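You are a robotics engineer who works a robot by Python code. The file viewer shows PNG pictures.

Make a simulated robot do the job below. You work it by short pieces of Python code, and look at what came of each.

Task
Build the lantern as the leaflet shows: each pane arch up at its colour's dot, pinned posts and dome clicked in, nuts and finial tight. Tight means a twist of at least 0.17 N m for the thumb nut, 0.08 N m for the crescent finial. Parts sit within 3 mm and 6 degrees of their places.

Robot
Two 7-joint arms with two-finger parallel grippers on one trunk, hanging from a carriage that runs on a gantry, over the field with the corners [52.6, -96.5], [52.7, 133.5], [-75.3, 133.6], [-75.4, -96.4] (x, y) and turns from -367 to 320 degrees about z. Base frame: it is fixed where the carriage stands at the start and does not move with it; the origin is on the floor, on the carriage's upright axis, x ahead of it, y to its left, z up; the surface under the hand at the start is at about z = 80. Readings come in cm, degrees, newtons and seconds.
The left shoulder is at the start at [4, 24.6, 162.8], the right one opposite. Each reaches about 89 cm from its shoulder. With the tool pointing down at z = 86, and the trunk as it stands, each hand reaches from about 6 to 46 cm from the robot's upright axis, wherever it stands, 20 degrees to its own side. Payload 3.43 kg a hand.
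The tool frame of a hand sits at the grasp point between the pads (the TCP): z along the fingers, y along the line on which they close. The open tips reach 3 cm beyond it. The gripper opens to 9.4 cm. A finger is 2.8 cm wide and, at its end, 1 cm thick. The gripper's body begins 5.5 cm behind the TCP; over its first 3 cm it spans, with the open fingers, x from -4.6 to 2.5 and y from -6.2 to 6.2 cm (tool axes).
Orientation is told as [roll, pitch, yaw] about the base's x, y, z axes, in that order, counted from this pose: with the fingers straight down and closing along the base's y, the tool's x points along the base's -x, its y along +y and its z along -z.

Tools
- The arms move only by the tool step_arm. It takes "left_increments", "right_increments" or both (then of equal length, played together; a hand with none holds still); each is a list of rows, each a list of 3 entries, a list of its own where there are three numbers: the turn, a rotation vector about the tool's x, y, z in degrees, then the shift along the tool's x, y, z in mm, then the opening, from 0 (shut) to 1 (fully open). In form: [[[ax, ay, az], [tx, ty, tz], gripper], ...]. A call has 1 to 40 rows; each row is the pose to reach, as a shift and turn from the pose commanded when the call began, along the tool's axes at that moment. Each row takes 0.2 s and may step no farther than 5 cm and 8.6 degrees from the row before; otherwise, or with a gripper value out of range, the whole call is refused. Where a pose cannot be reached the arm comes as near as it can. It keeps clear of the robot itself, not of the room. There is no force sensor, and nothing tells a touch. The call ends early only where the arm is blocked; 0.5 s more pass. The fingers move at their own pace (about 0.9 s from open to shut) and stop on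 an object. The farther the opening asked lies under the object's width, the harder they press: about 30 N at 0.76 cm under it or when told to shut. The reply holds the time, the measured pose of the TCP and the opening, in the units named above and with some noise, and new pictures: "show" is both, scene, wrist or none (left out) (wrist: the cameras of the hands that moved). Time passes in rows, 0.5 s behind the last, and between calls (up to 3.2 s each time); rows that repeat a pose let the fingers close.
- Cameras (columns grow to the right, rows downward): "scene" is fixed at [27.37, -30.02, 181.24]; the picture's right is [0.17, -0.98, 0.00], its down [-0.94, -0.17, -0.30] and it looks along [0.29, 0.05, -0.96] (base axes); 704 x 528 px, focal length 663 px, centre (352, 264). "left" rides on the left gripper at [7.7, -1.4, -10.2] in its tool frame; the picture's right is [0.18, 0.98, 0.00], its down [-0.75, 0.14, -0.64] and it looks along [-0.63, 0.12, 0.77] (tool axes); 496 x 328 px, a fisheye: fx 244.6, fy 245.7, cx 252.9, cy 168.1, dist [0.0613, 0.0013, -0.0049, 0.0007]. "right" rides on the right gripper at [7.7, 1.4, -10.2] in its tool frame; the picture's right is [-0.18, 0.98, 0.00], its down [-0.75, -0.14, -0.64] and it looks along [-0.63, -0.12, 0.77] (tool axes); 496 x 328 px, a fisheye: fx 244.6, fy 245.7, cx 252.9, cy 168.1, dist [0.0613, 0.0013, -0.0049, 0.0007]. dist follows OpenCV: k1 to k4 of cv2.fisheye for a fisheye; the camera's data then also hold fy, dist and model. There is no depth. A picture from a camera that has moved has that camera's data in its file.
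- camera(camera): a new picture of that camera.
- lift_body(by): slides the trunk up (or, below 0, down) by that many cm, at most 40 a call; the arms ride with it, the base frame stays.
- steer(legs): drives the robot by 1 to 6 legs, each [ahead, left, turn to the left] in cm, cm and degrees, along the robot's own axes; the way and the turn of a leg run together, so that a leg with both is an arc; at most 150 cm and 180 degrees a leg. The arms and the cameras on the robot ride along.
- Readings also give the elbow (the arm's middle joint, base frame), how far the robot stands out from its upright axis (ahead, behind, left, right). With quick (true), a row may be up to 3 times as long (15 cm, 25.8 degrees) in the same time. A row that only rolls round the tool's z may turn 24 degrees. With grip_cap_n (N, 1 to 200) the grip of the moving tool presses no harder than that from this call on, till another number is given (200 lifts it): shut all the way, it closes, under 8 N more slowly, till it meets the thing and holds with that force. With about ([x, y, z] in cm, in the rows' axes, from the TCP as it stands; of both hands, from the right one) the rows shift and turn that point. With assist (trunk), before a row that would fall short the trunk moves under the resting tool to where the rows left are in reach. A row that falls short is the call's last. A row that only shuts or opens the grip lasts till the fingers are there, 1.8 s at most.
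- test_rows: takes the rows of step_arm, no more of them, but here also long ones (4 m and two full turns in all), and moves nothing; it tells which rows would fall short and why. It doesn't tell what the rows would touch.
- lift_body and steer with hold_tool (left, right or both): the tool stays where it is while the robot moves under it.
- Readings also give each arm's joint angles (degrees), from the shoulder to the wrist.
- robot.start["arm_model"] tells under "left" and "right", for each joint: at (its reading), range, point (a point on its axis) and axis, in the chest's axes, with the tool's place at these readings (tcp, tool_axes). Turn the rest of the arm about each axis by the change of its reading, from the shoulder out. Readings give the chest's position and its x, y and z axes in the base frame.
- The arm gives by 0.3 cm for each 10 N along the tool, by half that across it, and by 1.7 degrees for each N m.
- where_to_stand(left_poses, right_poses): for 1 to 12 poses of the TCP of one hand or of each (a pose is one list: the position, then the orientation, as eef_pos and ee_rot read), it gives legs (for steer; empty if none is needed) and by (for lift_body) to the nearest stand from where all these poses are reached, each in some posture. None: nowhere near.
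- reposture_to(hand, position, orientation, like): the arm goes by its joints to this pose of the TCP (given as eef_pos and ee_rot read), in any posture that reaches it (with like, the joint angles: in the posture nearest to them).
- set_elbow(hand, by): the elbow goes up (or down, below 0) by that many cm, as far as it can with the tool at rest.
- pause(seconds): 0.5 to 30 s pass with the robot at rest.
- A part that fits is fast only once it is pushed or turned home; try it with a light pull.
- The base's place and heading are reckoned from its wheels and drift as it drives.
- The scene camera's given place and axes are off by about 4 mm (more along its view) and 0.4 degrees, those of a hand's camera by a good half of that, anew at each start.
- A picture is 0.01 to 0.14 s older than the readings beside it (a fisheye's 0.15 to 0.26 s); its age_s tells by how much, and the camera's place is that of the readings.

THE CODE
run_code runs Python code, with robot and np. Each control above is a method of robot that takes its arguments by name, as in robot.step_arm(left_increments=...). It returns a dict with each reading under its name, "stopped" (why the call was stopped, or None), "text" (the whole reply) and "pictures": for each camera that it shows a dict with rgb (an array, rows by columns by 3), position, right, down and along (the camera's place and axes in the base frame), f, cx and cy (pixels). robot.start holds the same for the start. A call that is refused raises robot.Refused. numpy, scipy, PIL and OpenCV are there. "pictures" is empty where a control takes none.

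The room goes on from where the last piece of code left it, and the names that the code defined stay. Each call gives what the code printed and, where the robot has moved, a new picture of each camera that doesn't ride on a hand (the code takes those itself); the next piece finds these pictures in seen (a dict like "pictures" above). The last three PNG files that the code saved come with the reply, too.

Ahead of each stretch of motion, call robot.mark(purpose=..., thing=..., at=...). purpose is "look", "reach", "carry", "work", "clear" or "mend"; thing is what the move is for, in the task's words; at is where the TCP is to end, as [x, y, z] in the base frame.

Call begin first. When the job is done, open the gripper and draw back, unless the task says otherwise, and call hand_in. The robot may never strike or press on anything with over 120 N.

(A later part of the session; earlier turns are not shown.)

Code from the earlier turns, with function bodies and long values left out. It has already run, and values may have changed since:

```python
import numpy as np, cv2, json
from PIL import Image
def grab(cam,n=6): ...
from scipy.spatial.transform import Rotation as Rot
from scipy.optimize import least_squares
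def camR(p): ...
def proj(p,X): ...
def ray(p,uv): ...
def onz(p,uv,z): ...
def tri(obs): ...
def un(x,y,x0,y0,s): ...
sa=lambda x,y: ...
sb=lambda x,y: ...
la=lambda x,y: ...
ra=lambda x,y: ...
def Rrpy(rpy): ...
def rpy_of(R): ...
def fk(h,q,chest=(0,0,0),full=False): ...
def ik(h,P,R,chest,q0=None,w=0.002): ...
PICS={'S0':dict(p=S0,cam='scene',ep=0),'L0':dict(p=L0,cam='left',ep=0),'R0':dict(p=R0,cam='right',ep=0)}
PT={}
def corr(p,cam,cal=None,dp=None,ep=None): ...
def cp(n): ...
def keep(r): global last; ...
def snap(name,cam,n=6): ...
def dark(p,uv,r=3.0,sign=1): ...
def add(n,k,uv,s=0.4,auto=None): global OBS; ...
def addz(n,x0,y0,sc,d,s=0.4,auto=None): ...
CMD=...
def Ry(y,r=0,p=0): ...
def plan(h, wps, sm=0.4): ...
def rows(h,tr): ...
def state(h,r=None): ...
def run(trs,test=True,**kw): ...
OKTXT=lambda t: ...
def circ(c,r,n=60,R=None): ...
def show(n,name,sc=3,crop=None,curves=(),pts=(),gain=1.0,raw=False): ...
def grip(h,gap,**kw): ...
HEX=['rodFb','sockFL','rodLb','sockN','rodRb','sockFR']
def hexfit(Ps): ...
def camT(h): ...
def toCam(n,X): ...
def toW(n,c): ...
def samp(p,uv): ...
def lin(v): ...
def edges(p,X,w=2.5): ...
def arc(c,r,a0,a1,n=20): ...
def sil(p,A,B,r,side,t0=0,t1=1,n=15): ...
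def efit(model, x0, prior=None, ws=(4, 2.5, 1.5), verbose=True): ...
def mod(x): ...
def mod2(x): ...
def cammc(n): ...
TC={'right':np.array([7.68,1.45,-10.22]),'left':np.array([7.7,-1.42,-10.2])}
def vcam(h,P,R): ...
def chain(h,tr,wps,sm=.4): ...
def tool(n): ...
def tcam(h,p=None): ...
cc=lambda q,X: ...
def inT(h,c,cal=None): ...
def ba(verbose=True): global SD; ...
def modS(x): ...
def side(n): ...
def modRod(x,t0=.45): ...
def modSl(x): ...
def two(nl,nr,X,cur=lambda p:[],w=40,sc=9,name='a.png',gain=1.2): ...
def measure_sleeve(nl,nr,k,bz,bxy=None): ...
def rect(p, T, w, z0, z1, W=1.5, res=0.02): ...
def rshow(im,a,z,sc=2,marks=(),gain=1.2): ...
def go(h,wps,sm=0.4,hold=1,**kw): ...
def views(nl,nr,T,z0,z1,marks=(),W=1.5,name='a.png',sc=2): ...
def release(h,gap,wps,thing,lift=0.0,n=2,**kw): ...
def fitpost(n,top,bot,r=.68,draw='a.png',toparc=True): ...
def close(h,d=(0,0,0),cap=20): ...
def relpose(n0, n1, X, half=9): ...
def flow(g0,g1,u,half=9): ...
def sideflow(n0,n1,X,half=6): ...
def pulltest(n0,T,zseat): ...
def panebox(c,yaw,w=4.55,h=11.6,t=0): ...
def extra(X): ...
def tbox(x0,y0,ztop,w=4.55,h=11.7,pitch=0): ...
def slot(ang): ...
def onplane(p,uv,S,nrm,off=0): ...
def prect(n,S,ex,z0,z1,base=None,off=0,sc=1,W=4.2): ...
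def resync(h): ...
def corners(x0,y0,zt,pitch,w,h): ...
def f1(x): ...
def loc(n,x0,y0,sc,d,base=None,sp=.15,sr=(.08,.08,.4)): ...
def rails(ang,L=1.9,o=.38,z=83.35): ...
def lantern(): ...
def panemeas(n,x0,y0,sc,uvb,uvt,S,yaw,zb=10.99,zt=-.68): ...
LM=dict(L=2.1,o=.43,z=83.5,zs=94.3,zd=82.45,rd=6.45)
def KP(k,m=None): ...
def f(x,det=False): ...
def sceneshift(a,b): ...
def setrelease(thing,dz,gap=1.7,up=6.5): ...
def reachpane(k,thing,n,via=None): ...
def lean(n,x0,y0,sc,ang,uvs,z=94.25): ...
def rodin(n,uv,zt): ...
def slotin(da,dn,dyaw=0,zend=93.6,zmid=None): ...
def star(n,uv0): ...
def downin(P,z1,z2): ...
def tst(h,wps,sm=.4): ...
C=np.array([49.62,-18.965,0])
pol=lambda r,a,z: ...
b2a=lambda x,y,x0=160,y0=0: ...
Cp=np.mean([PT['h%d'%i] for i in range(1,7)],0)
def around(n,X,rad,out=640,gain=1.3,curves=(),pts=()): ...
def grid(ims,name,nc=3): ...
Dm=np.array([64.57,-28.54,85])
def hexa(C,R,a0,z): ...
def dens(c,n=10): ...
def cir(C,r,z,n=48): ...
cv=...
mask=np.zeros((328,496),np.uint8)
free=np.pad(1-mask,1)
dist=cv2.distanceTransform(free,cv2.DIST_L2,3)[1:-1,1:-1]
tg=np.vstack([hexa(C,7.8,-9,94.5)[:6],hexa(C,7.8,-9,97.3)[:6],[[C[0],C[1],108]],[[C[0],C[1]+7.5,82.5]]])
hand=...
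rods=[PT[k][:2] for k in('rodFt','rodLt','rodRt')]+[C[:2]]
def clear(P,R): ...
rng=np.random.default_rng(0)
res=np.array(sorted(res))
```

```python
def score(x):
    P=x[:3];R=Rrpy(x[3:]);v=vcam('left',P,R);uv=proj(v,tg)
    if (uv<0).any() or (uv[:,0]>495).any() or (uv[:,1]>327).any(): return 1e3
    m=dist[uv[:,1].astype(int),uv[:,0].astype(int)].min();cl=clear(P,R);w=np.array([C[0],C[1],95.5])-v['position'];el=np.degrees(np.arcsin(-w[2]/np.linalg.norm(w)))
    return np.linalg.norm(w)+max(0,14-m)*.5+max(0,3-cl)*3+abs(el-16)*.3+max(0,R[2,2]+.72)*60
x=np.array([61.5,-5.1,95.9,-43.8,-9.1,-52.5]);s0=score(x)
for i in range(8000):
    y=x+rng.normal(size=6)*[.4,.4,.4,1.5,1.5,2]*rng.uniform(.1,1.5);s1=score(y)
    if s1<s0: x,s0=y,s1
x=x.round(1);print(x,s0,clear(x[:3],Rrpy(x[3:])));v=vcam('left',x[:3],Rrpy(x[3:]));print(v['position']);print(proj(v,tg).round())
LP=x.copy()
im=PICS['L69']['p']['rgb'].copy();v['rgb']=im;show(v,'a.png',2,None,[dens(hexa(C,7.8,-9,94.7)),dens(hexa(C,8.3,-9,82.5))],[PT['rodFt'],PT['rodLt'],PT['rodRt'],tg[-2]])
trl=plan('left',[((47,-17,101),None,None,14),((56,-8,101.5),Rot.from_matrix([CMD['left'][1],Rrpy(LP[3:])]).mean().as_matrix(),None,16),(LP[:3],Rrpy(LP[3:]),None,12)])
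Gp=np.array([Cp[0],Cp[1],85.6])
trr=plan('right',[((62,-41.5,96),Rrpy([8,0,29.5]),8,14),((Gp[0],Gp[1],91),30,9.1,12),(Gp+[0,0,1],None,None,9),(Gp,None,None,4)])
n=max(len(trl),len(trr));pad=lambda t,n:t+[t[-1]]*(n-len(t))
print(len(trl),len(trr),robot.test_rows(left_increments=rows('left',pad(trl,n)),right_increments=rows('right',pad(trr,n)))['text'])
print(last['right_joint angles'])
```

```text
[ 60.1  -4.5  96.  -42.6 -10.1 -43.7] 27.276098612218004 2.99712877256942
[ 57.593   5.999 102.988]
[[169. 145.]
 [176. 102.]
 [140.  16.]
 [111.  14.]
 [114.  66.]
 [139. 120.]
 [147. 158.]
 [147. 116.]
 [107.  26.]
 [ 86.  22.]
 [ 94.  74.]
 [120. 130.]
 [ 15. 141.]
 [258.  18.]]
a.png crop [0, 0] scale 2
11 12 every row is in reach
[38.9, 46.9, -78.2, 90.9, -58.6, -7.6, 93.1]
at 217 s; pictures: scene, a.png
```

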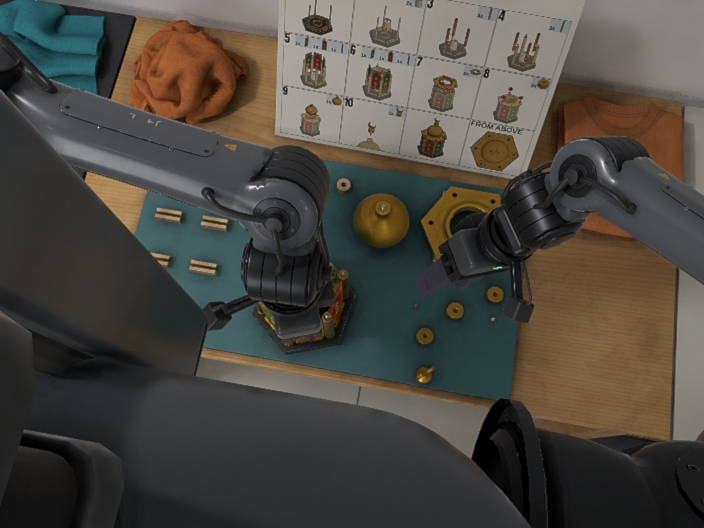

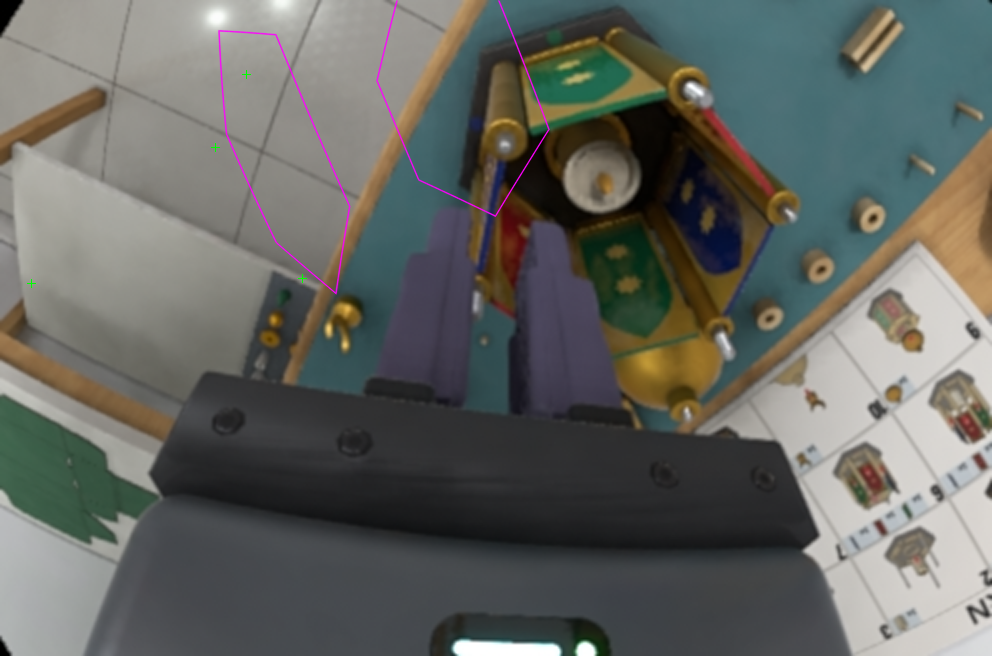

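```python
robot.mark(purpose='reach',thing='top ring',at=Gp.tolist())
run({'left':trl,'right':trr+[trr[-1]]*2})
snap('L70','left',12);snap('R61','right')
def platecv(C_,zt,a0):
    return [cir(C_,3.77,zt+1.22),cir(C_,3.27,zt+1.22),(dens(hexa(C_,7.8,a0,zt)),1)]+[cir(h,.39,zt,12) for h in hexa(C_,6.2,a0,zt)[:6]]
show('R61','a.png',3,None,platecv(Cp,82.18,90),gain=1.2);show('L70','b.png',5,(0,0,300,200),[],[KP(k) for k in('tL','tR','tF','tN','tFL','tFR')],gain=1.2)
```

```text
rows 14 t 220.8 stopped None
left cmd [60.1 -4.5 96. ] [-42.6 -10.1 -43.7] | meas-cmd [ 0.04 -0.09  0.01] [-0.419 -0.152 -0.336] gap 1.7 q [54.9, 29.0, -99.4, 59.0, -55.4, 30.9, 69.1] chestz 153.62
right cmd [ 66.097 -42.539  85.6  ] [ 0.  0. 30.] | meas-cmd [ 0.163 -0.011 -0.16 ] [-0.223 -0.013 -0.3  ] gap 9.02 q [44.3, 22.3, -86.6, 47.1, -49.1, -19.3, 76.8] chestz 153.62
a.png crop [0, 0] scale 3
b.png crop [0, 0] scale 5
at 221 s; pictures: scene, a.png, b.png
```

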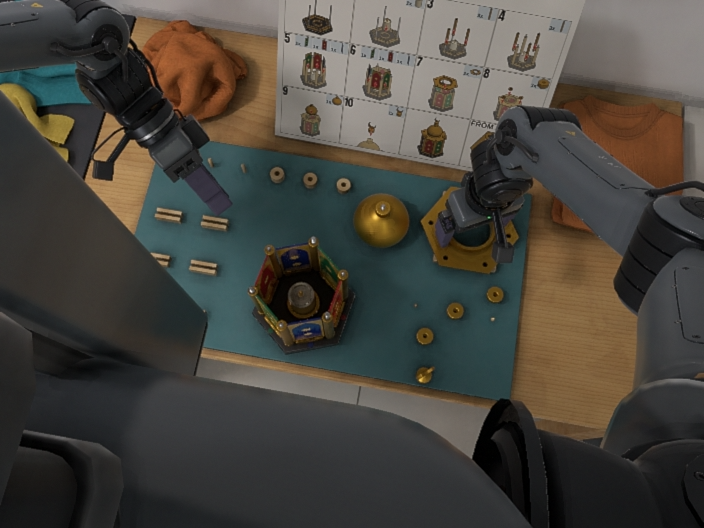

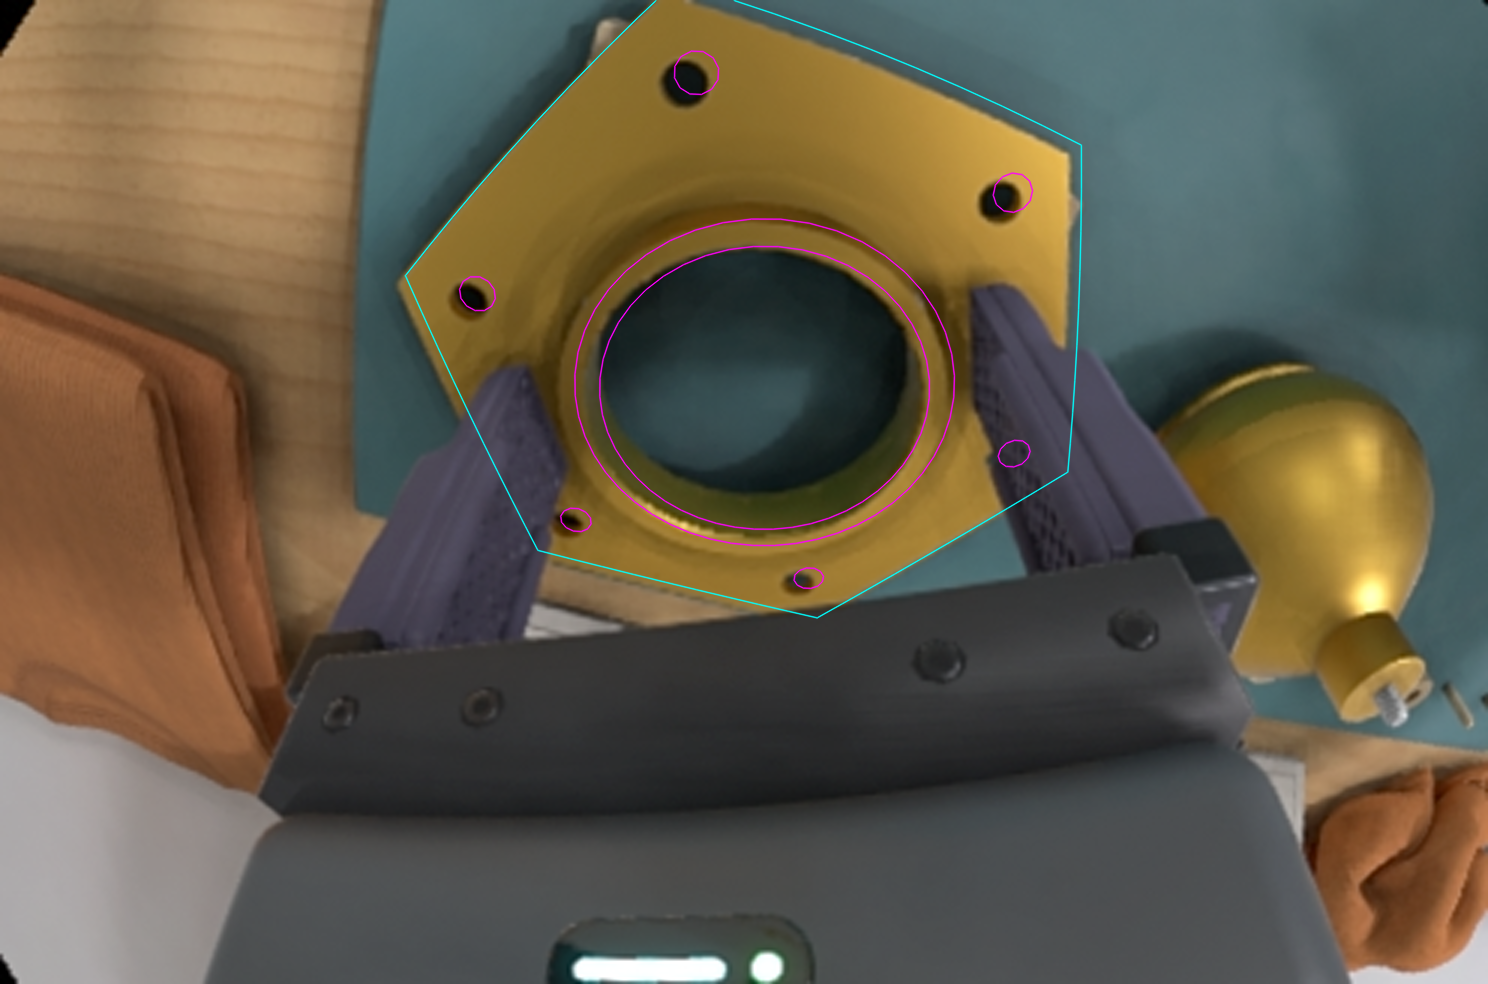

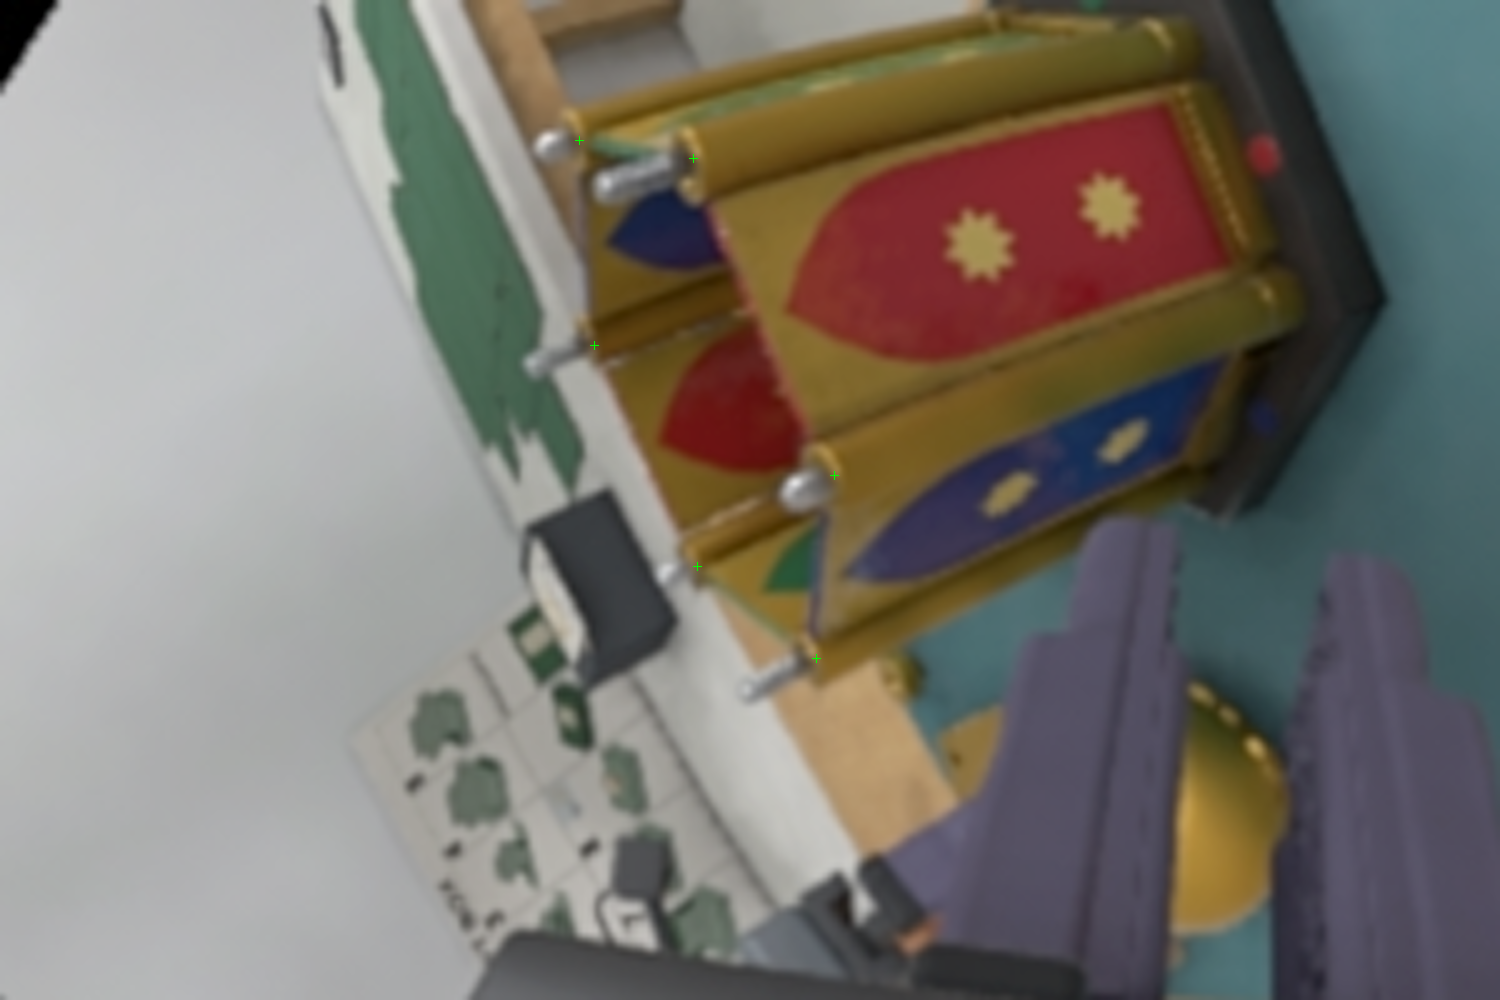

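```python
# plate model in its own frame: origin on top face centre, z up, vertex on +x
def pm(x):  # x: pos(3) in tool frame, rotvec(deg) in tool frame
    M=Rot.from_rotvec(np.radians(x[3:6])).as_matrix()@np.diag([1,-1,-1.]);return lambda X:np.asarray(X)@M.T+x[:3]
O=np.zeros(3);HH=hexa(O,6.2,0,0)[:6];VV=hexa(O,7.8,0,0)[:6]
def platepnp(n,holes,sc=3,x0=0,y0=0,xi=(0,0,3.2,0,0,0)):
    p=tcam('right',PICS[n]['p']);U=np.array([un(*holes[k],x0,y0,sc) for k in holes]);X=HH[list(holes)]
    s=least_squares(lambda x:np.r_[(proj(p,pm(x)(X))-U).ravel()/.3,x[3:5]/3],xi);print('pnp',s.x,np.round(s.fun[:-2]*.3,1));return s.x,p
x,p=platepnp('R61',{0:(685,83),5:(1000,201),1:(469,300),2:(569,523),3:(801,582)})
T=pm(x);show(p,'a.png',5,(110,0,390,210),[T(c) if not isinstance(c,tuple) else (T(c[0]),1) for c in platecv(O,0,0)],gain=1.2)
```

```text
pnp [ 0.038 -0.065  3.237 -0.386 -0.016 -0.388] [-0.2 -0.1  0.2 -0.1  0.4  0.2 -0.1  0.1 -0.4 -0.1]
a.png crop [110, 0] scale 5
at 221 s; pictures: a.png
```

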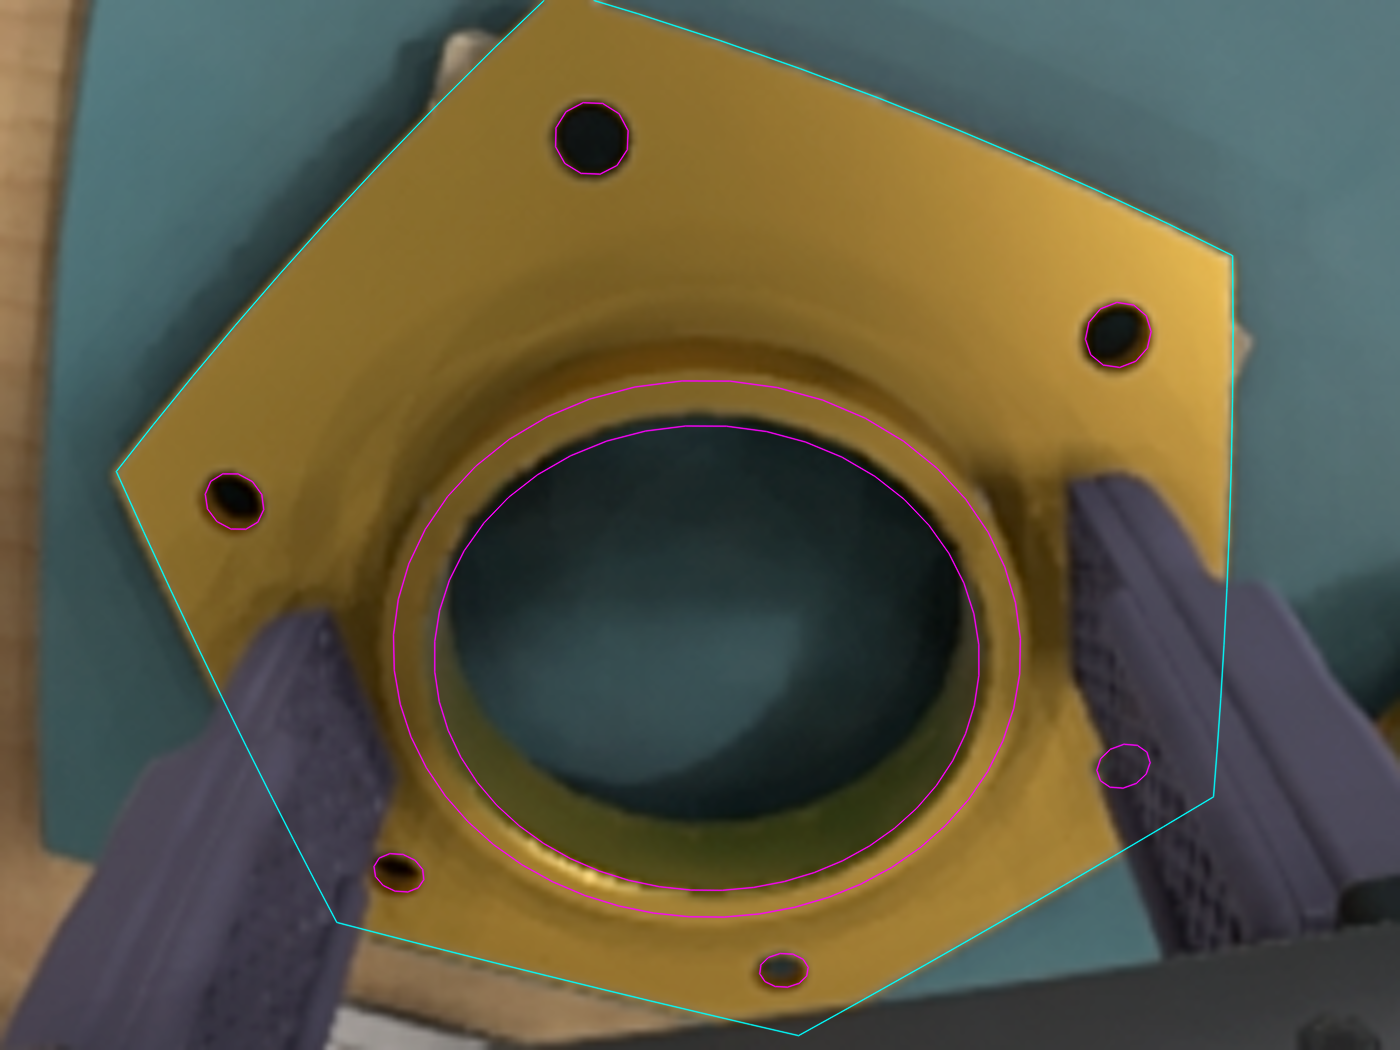

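```python
R=CMD['right'][1]
close('right',R@np.array([.02,-.06,.1]),cap=30)
P=CMD['right'][0];Hp=np.array([C[0]+.05,C[1]+.03,101.2])
robot.mark(purpose='carry',thing='top ring',at=[C[0],C[1],97.85])
go('right',[(P+[0,0,2.5],None,None,6),((P[0]-1,P[1]+.5,94),None,None,13),((60,-34,101.8),38,None,15),((51,-21,102),50,None,14),(Hp,50.9,None,5)],hold=3)
snap('L71','left',12);snap('R62','right',12)
show('R62','a.png',5,(110,0,390,210),gain=1.2);show('L71','b.png',5,(0,0,300,200),gain=1.2)
```

```text
rows 2 t 222.2 stopped None
right cmd [ 66.109 -42.601  85.5  ] [ 0.  0. 30.] | meas-cmd [ 0.111  0.011 -0.19 ] [-0.223 -0.013 -0.3  ] gap 7.74 q [44.2, 22.1, -86.6, 46.5, -48.9, -19.0, 76.4] chestz 153.62
rows 22 t 226.7 stopped None
right cmd [ 49.67  -18.935 101.2  ] [ 0.   0.  50.9] | meas-cmd [ 0.31  -0.095 -0.17 ] [ 0.063  0.077 -0.2  ] gap 7.74 q [60.5, 8.7, -106.2, 94.7, -71.4, -30.7, 124.6] chestz 153.62
a.png crop [110, 0] scale 5
b.png crop [0, 0] scale 5
at 227 s; pictures: scene, a.png, b.png
```

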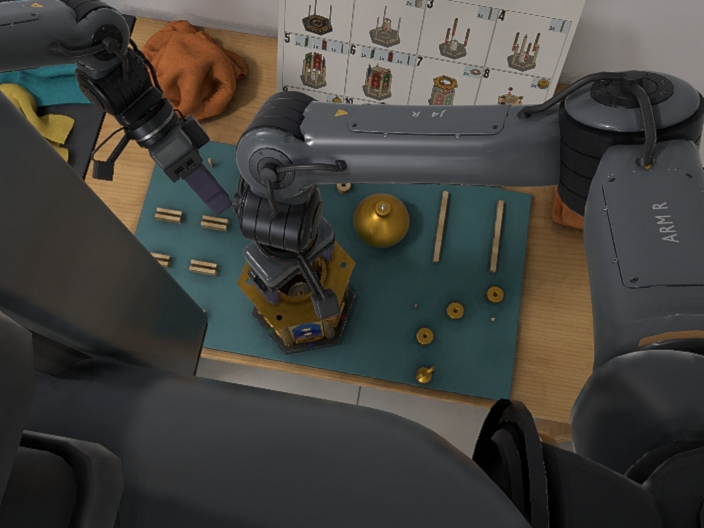

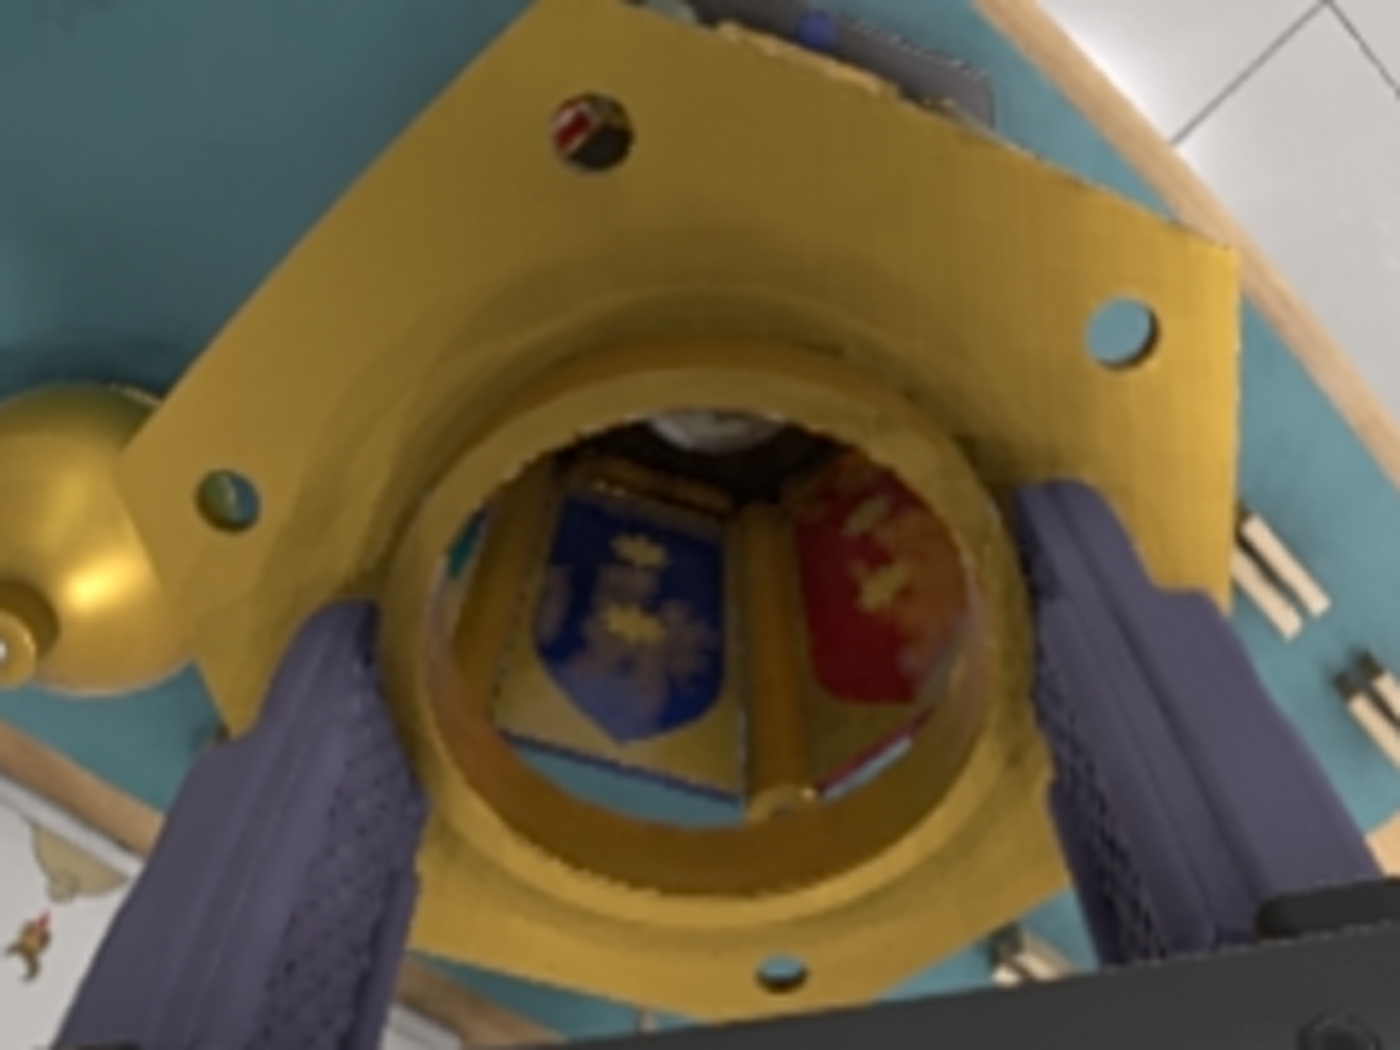

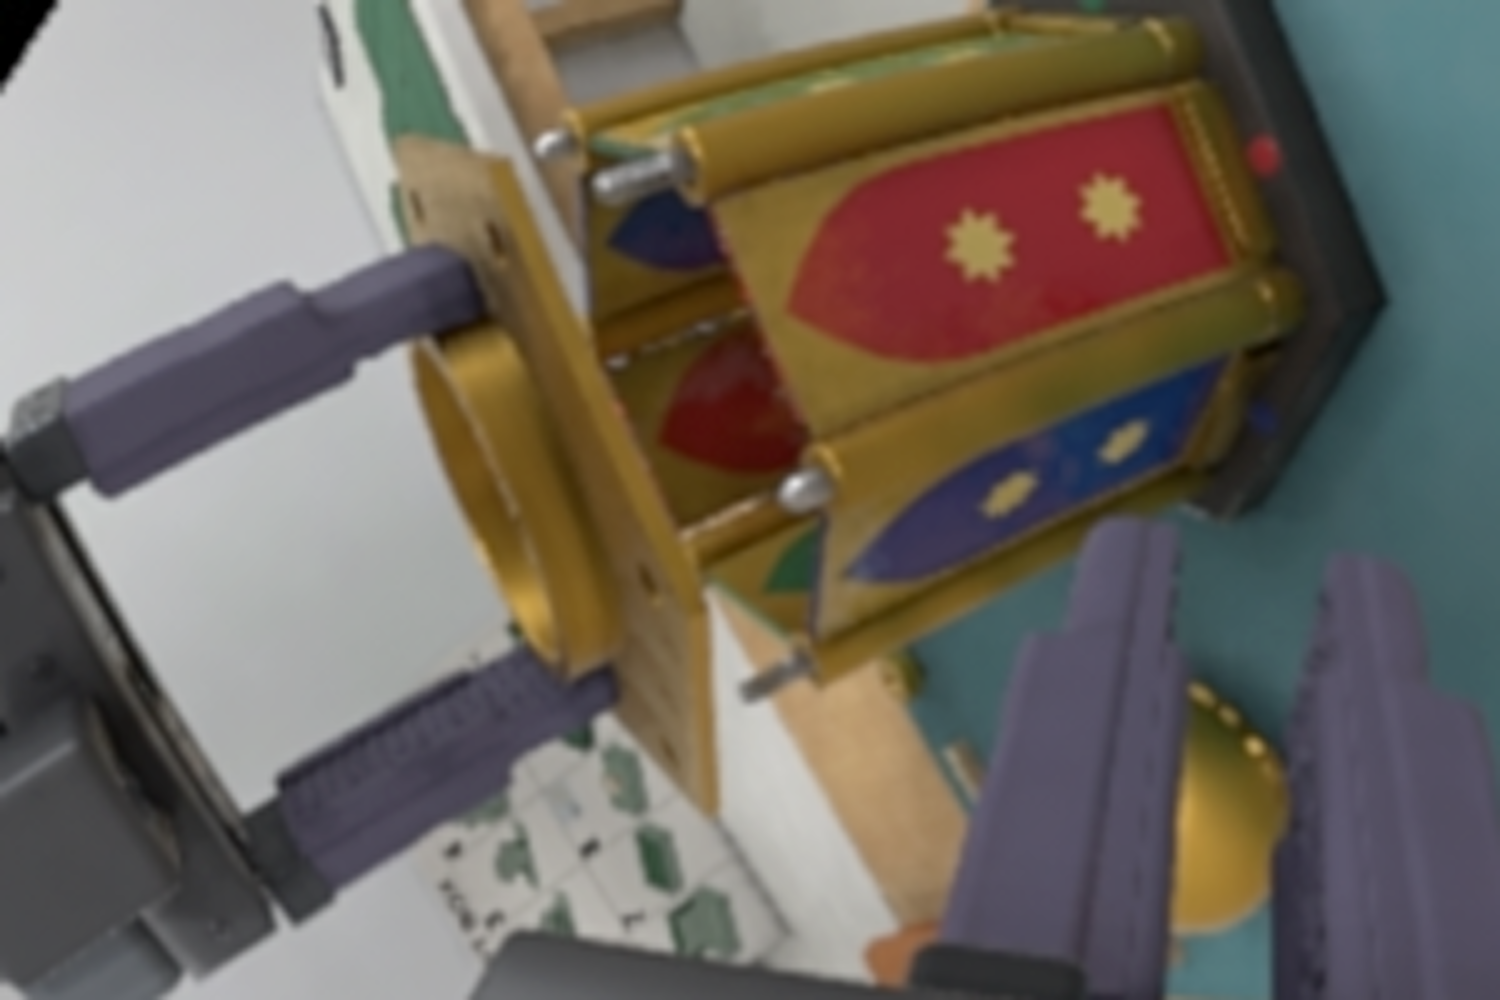

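```python
xp,p=platepnp('R62',{0:(592,132),5:(1123,332),1:(228,499),3:(781,973)},5,110,0)
show('L70','a.png',12,(90,10,190,150),gain=1.2);show('L71','b.png',10,(65,15,175,175),gain=1.2)
```

```text
pnp [ 0.12  -0.056  3.098  0.006  0.006 -0.095] [ 0.  -0.1 -0.1  0.1 -0.  -0.   0.1 -0. ]
a.png crop [90, 10] scale 12
b.png crop [65, 15] scale 10
at 227 s; pictures: a.png, b.png
```

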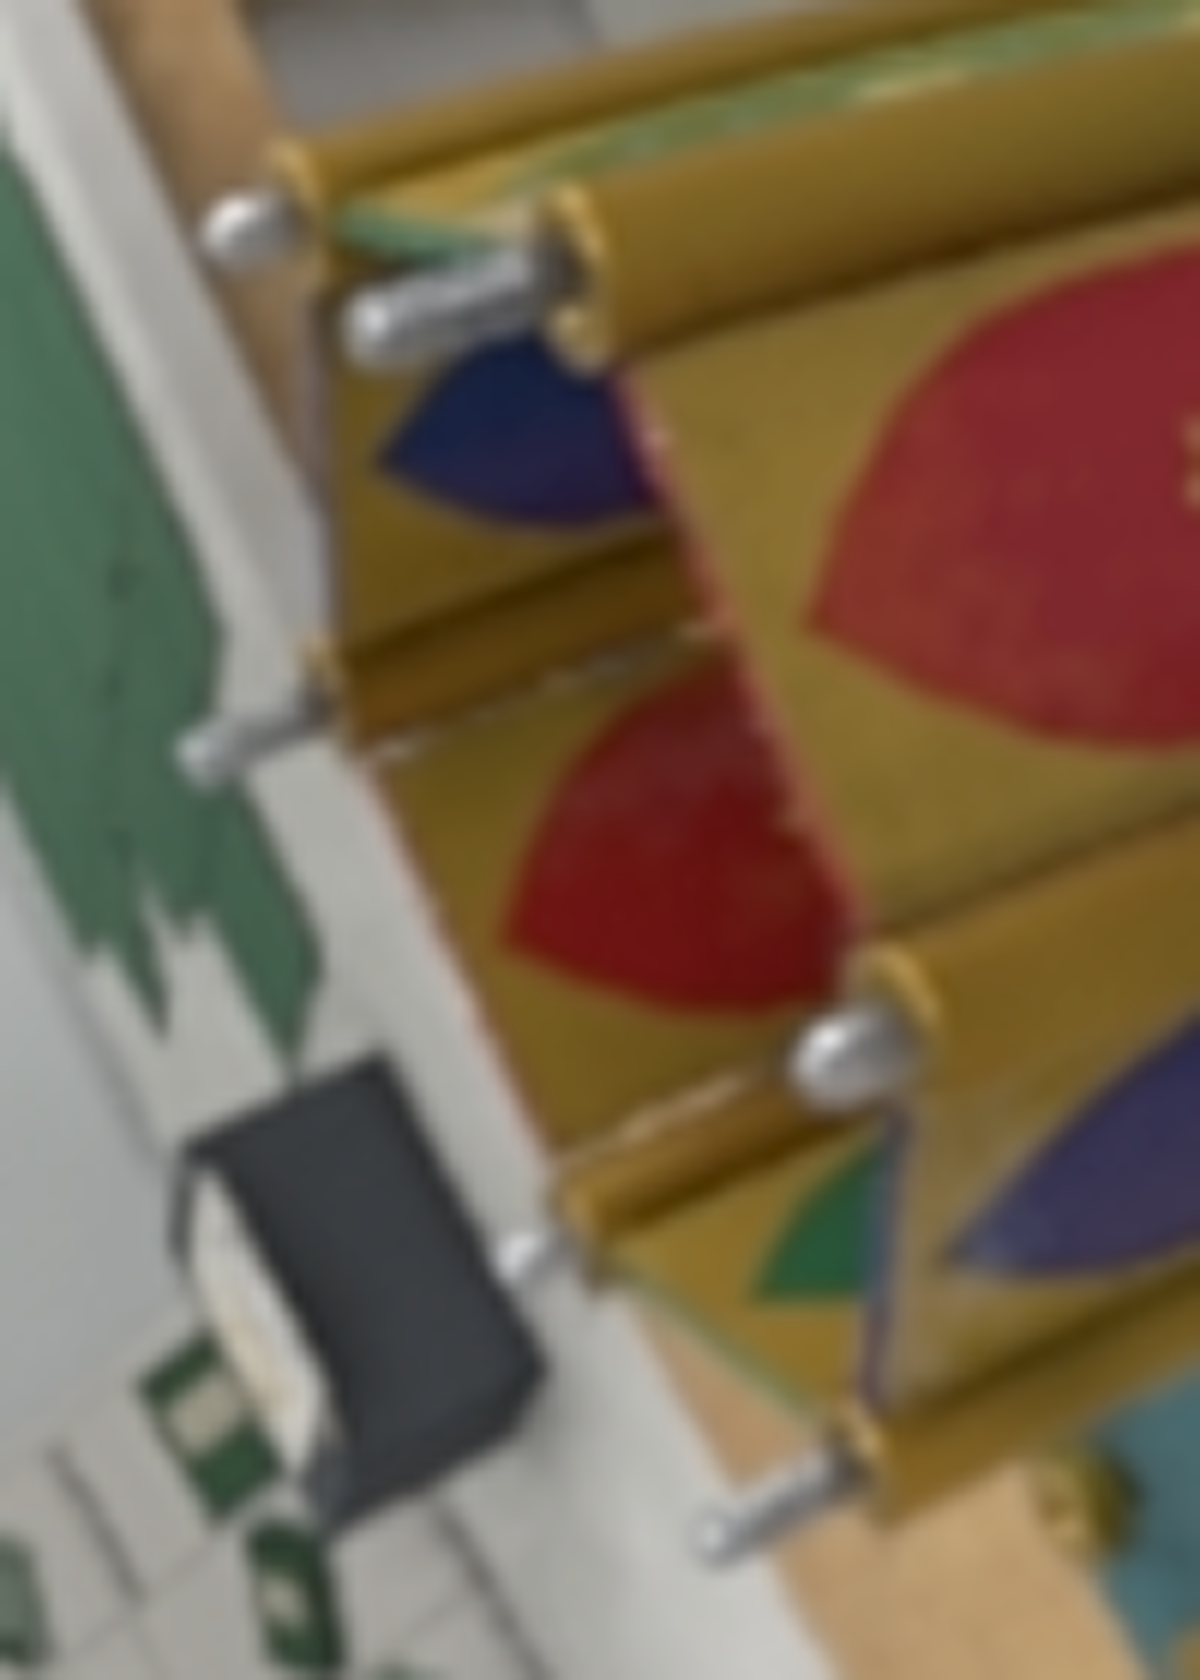

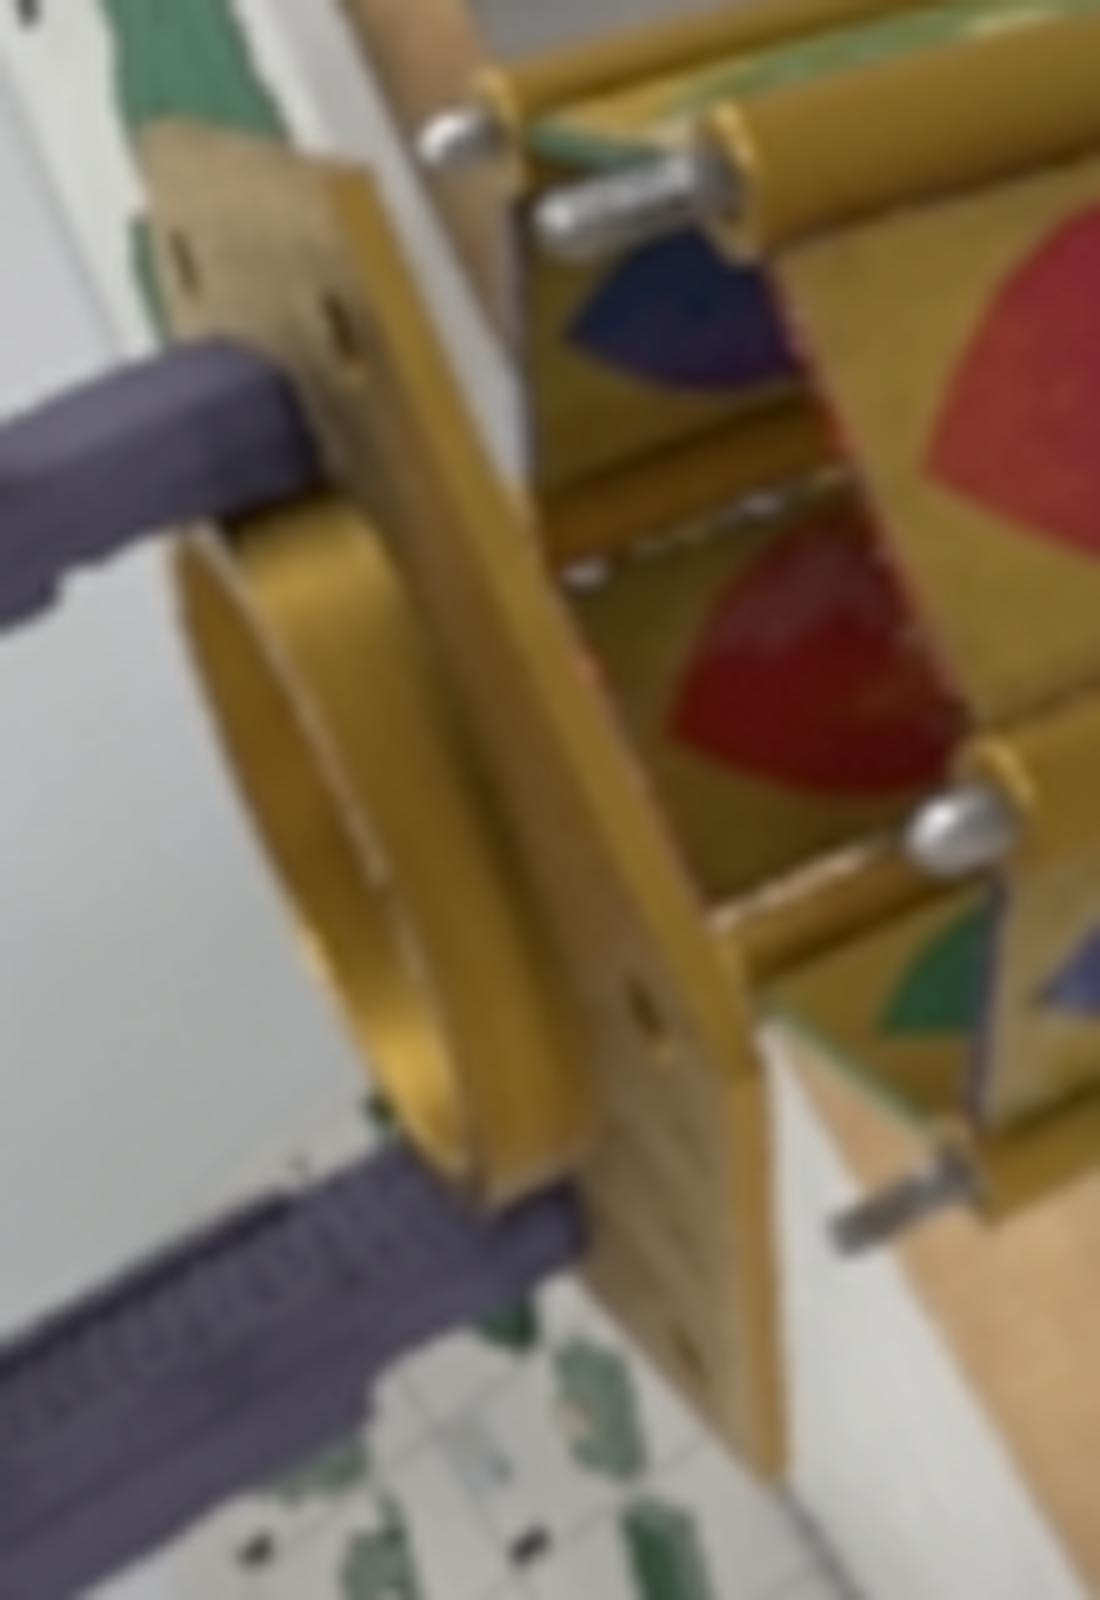

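```python
Cl,al,_=hexfit([PT[q] for q in HEX]);A0=np.degrees(np.angle(al));print(Cl,abs(al),A0,HEX,LM)
Cl=Cl.copy();VA={'F':0,'FL':1,'L':2,'N':3,'R':4,'FR':5}
A0=(A0+30)%60-30
def vtx(k,z,R=6.2): a=np.radians(A0+60*VA[k]);return np.array([Cl[0]+R*np.cos(a),Cl[1]+R*np.sin(a),z])
u12=lambda u,v:un(u,v,90,10,12)
obs=[('L','r',u12(372,330)),('F','r',u12(710,1542)),('R','r',u12(195,763)),('N','p',u12(218,236)),('FL','p',u12(810,1068)),('FR','p',u12(505,1268)),
 ('L','s',u12(577,272)),('FL','s',u12(903,1035)),('N','s',u12(303,208)),('R','s',u12(335,700)),('FR','s',u12(582,1238)),('F','s',u12(868,1462))]
dots=[(KP(('d',81.5)),un(1265,155,0,0,5)),(KP(('d',21.5)),un(1265,417,0,0,5))]
b=corr(PICS['L70']['p'],'left')
def f(e):
    q=corr(b,'left',np.zeros(6),e[:6]);zz={'r':e[6],'p':e[7],'s':94.3}
    X=[vtx(k,zz[t]) for k,t,u in obs]+[d[0] for d in dots];U=[o[2] for o in obs]+[d[1] for d in dots]
    return np.r_[(proj(q,np.array(X))-np.array(U)).ravel()/.3,e[:3]/.3,e[3:6]/[.3,.3,.7]]
s=least_squares(f,[0]*6+[96,95.2],loss='soft_l1');print(s.x,np.round(s.fun[:-6]*.3,1).reshape(-1,2).tolist())
pl=corr(b,'left',np.zeros(6),s.x[:6]);ZR,ZP=s.x[6:8]
def lside(n): return dict(pl,rgb=PICS[n]['p']['rgb'])
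u10=lambda u,v:un(u,v,65,15,10)
# plate world pose: centre of top face, rotvec
def pw(x):
    M=Rot.from_rotvec(np.radians([x[3],x[4],0])).as_matrix()@Rot.from_euler('z',A0+x[5],degrees=True).as_matrix();return (lambda X:np.asarray(X)@M.T+x[:3]),M
po=[(HH[3],u10(186,266)),(HH[2],u10(343,333)),(HH[1],u10(651,1017)),(HH[0],u10(690,1357)),(VV[2],u10(332,168)),(VV[1],u10(728,1085)),(VV[0],u10(762,1487)),(VV[3],u10(135,125))]
g=lambda x:np.r_[(proj(pl,pw(x)[0](np.array([a for a,u in po])))-np.array([u for a,u in po])).ravel()/.3,x[3:5]/.5]
s=least_squares(g,[Cl[0],Cl[1],98,0,0,0],loss='soft_l1');xw=s.x;print('plate',xw-[Cl[0],Cl[1],0,0,0,0],np.round(s.fun[:-2]*.3,1).reshape(-1,2).tolist());print('sd',np.sqrt(np.diag(np.linalg.inv(s.jac.T@s.jac))))
Pt,Rt_=tool('R62');print('by readings',Pt+Rt_@xp[:3]-[Cl[0],Cl[1],0],rpy_of(Rt_))
T=pw(xw)[0]
show(lside('L71'),'b.png',10,(65,15,175,175),[T(cir(O,3.9,1.18)),T(cir(O,3.9,0)),(T(dens(hexa(O,7.8,0,0))),1),(T(dens(hexa(O,7.8,0,-.4))),2)]+[T(cir(h,.39,0,12)) for h in HH]+[(np.array([vtx(k,94.3),vtx(k,98)]),3) for k in VA],gain=1.2)
# right camera placed by the plate's pose
def rcam_from_plate(xw,xp,n):
    M=pw(xw)[1];Mt=Rot.from_rotvec(np.radians(xp[3:6])).as_matrix()@np.diag([1,-1,-1.])@Rot.from_euler('z',-240,degrees=True).as_matrix()
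    Rt=M@Mt.T;Pt=xw[:3]-Rt@xp[:3];q=corr(vcam('right',Pt,Rt),'right');q['rgb']=PICS[n]['p']['rgb'];return q,Pt,Rt
q,Pt,Rt_=rcam_from_plate(xw,xp,'R62');print(Pt,rpy_of(Rt_))
show(q,'a.png',6,(150,0,350,180),[cir(vtx('FL',0),.7,94.3),cir(vtx('R',0),.7,94.3),cir(vtx('R',0),.22,ZR),cir(vtx('R',0),.75,83.46),cir(KP(('d',201.5)),.4,LM['zd']),(dens(hexa(Cl,6.2,A0,94.25)),1),(dens(hexa(Cl,8.4,A0,82.5)),1)],gain=1.4)
```

```text
[ 49.62  -18.965  83.464] 6.20194067687039 -8.526097118961012 ['rodFb', 'sockFL', 'rodLb', 'sockN', 'rodRb', 'sockFR'] {'L': np.float64(2.04998283956118), 'o': np.float64(0.41789602727520325), 'z': np.float64(83.49844013190562), 'zs': np.float64(94.2943226172049), 'zd': np.float64(82.49556637035573), 'rd': np.float64(6.429275778565276)}
[-0.202  0.135 -0.119 -0.024  0.219  0.653 95.906 95.126] [[-0.1, -0.1], [0.1, 0.1], [-0.1, -0.4], [-0.1, 0.4], [0.1, 0.5], [0.5, 0.1], [-0.2, -0.6], [0.4, -0.4], [0.1, 0.4], [0.0, 0.1], [-0.2, -0.2], [-0.5, -0.1], [0.0, 0.0], [-0.1, 0.1]]
plate [ 0.318  0.047 97.969 -0.058 -0.162  0.074] [[0.1, -0.4], [0.2, -0.2], [-0.0, -0.2], [-0.0, -0.1], [-0.5, 0.6], [0.2, 0.0], [-0.0, 0.4], [-0.0, 0.2]]
sd [0.026 0.065 0.021 0.213 0.128 0.206]
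by readings [ 0.323 -0.193 97.897] [ 0.019 -0.111 50.626]
b.png crop [65, 15] scale 10
[ 49.961 -18.787 101.067] [-0.157 -0.061 51.453]
a.png crop [150, 0] scale 6
at 227 s; pictures: b.png, a.png
```

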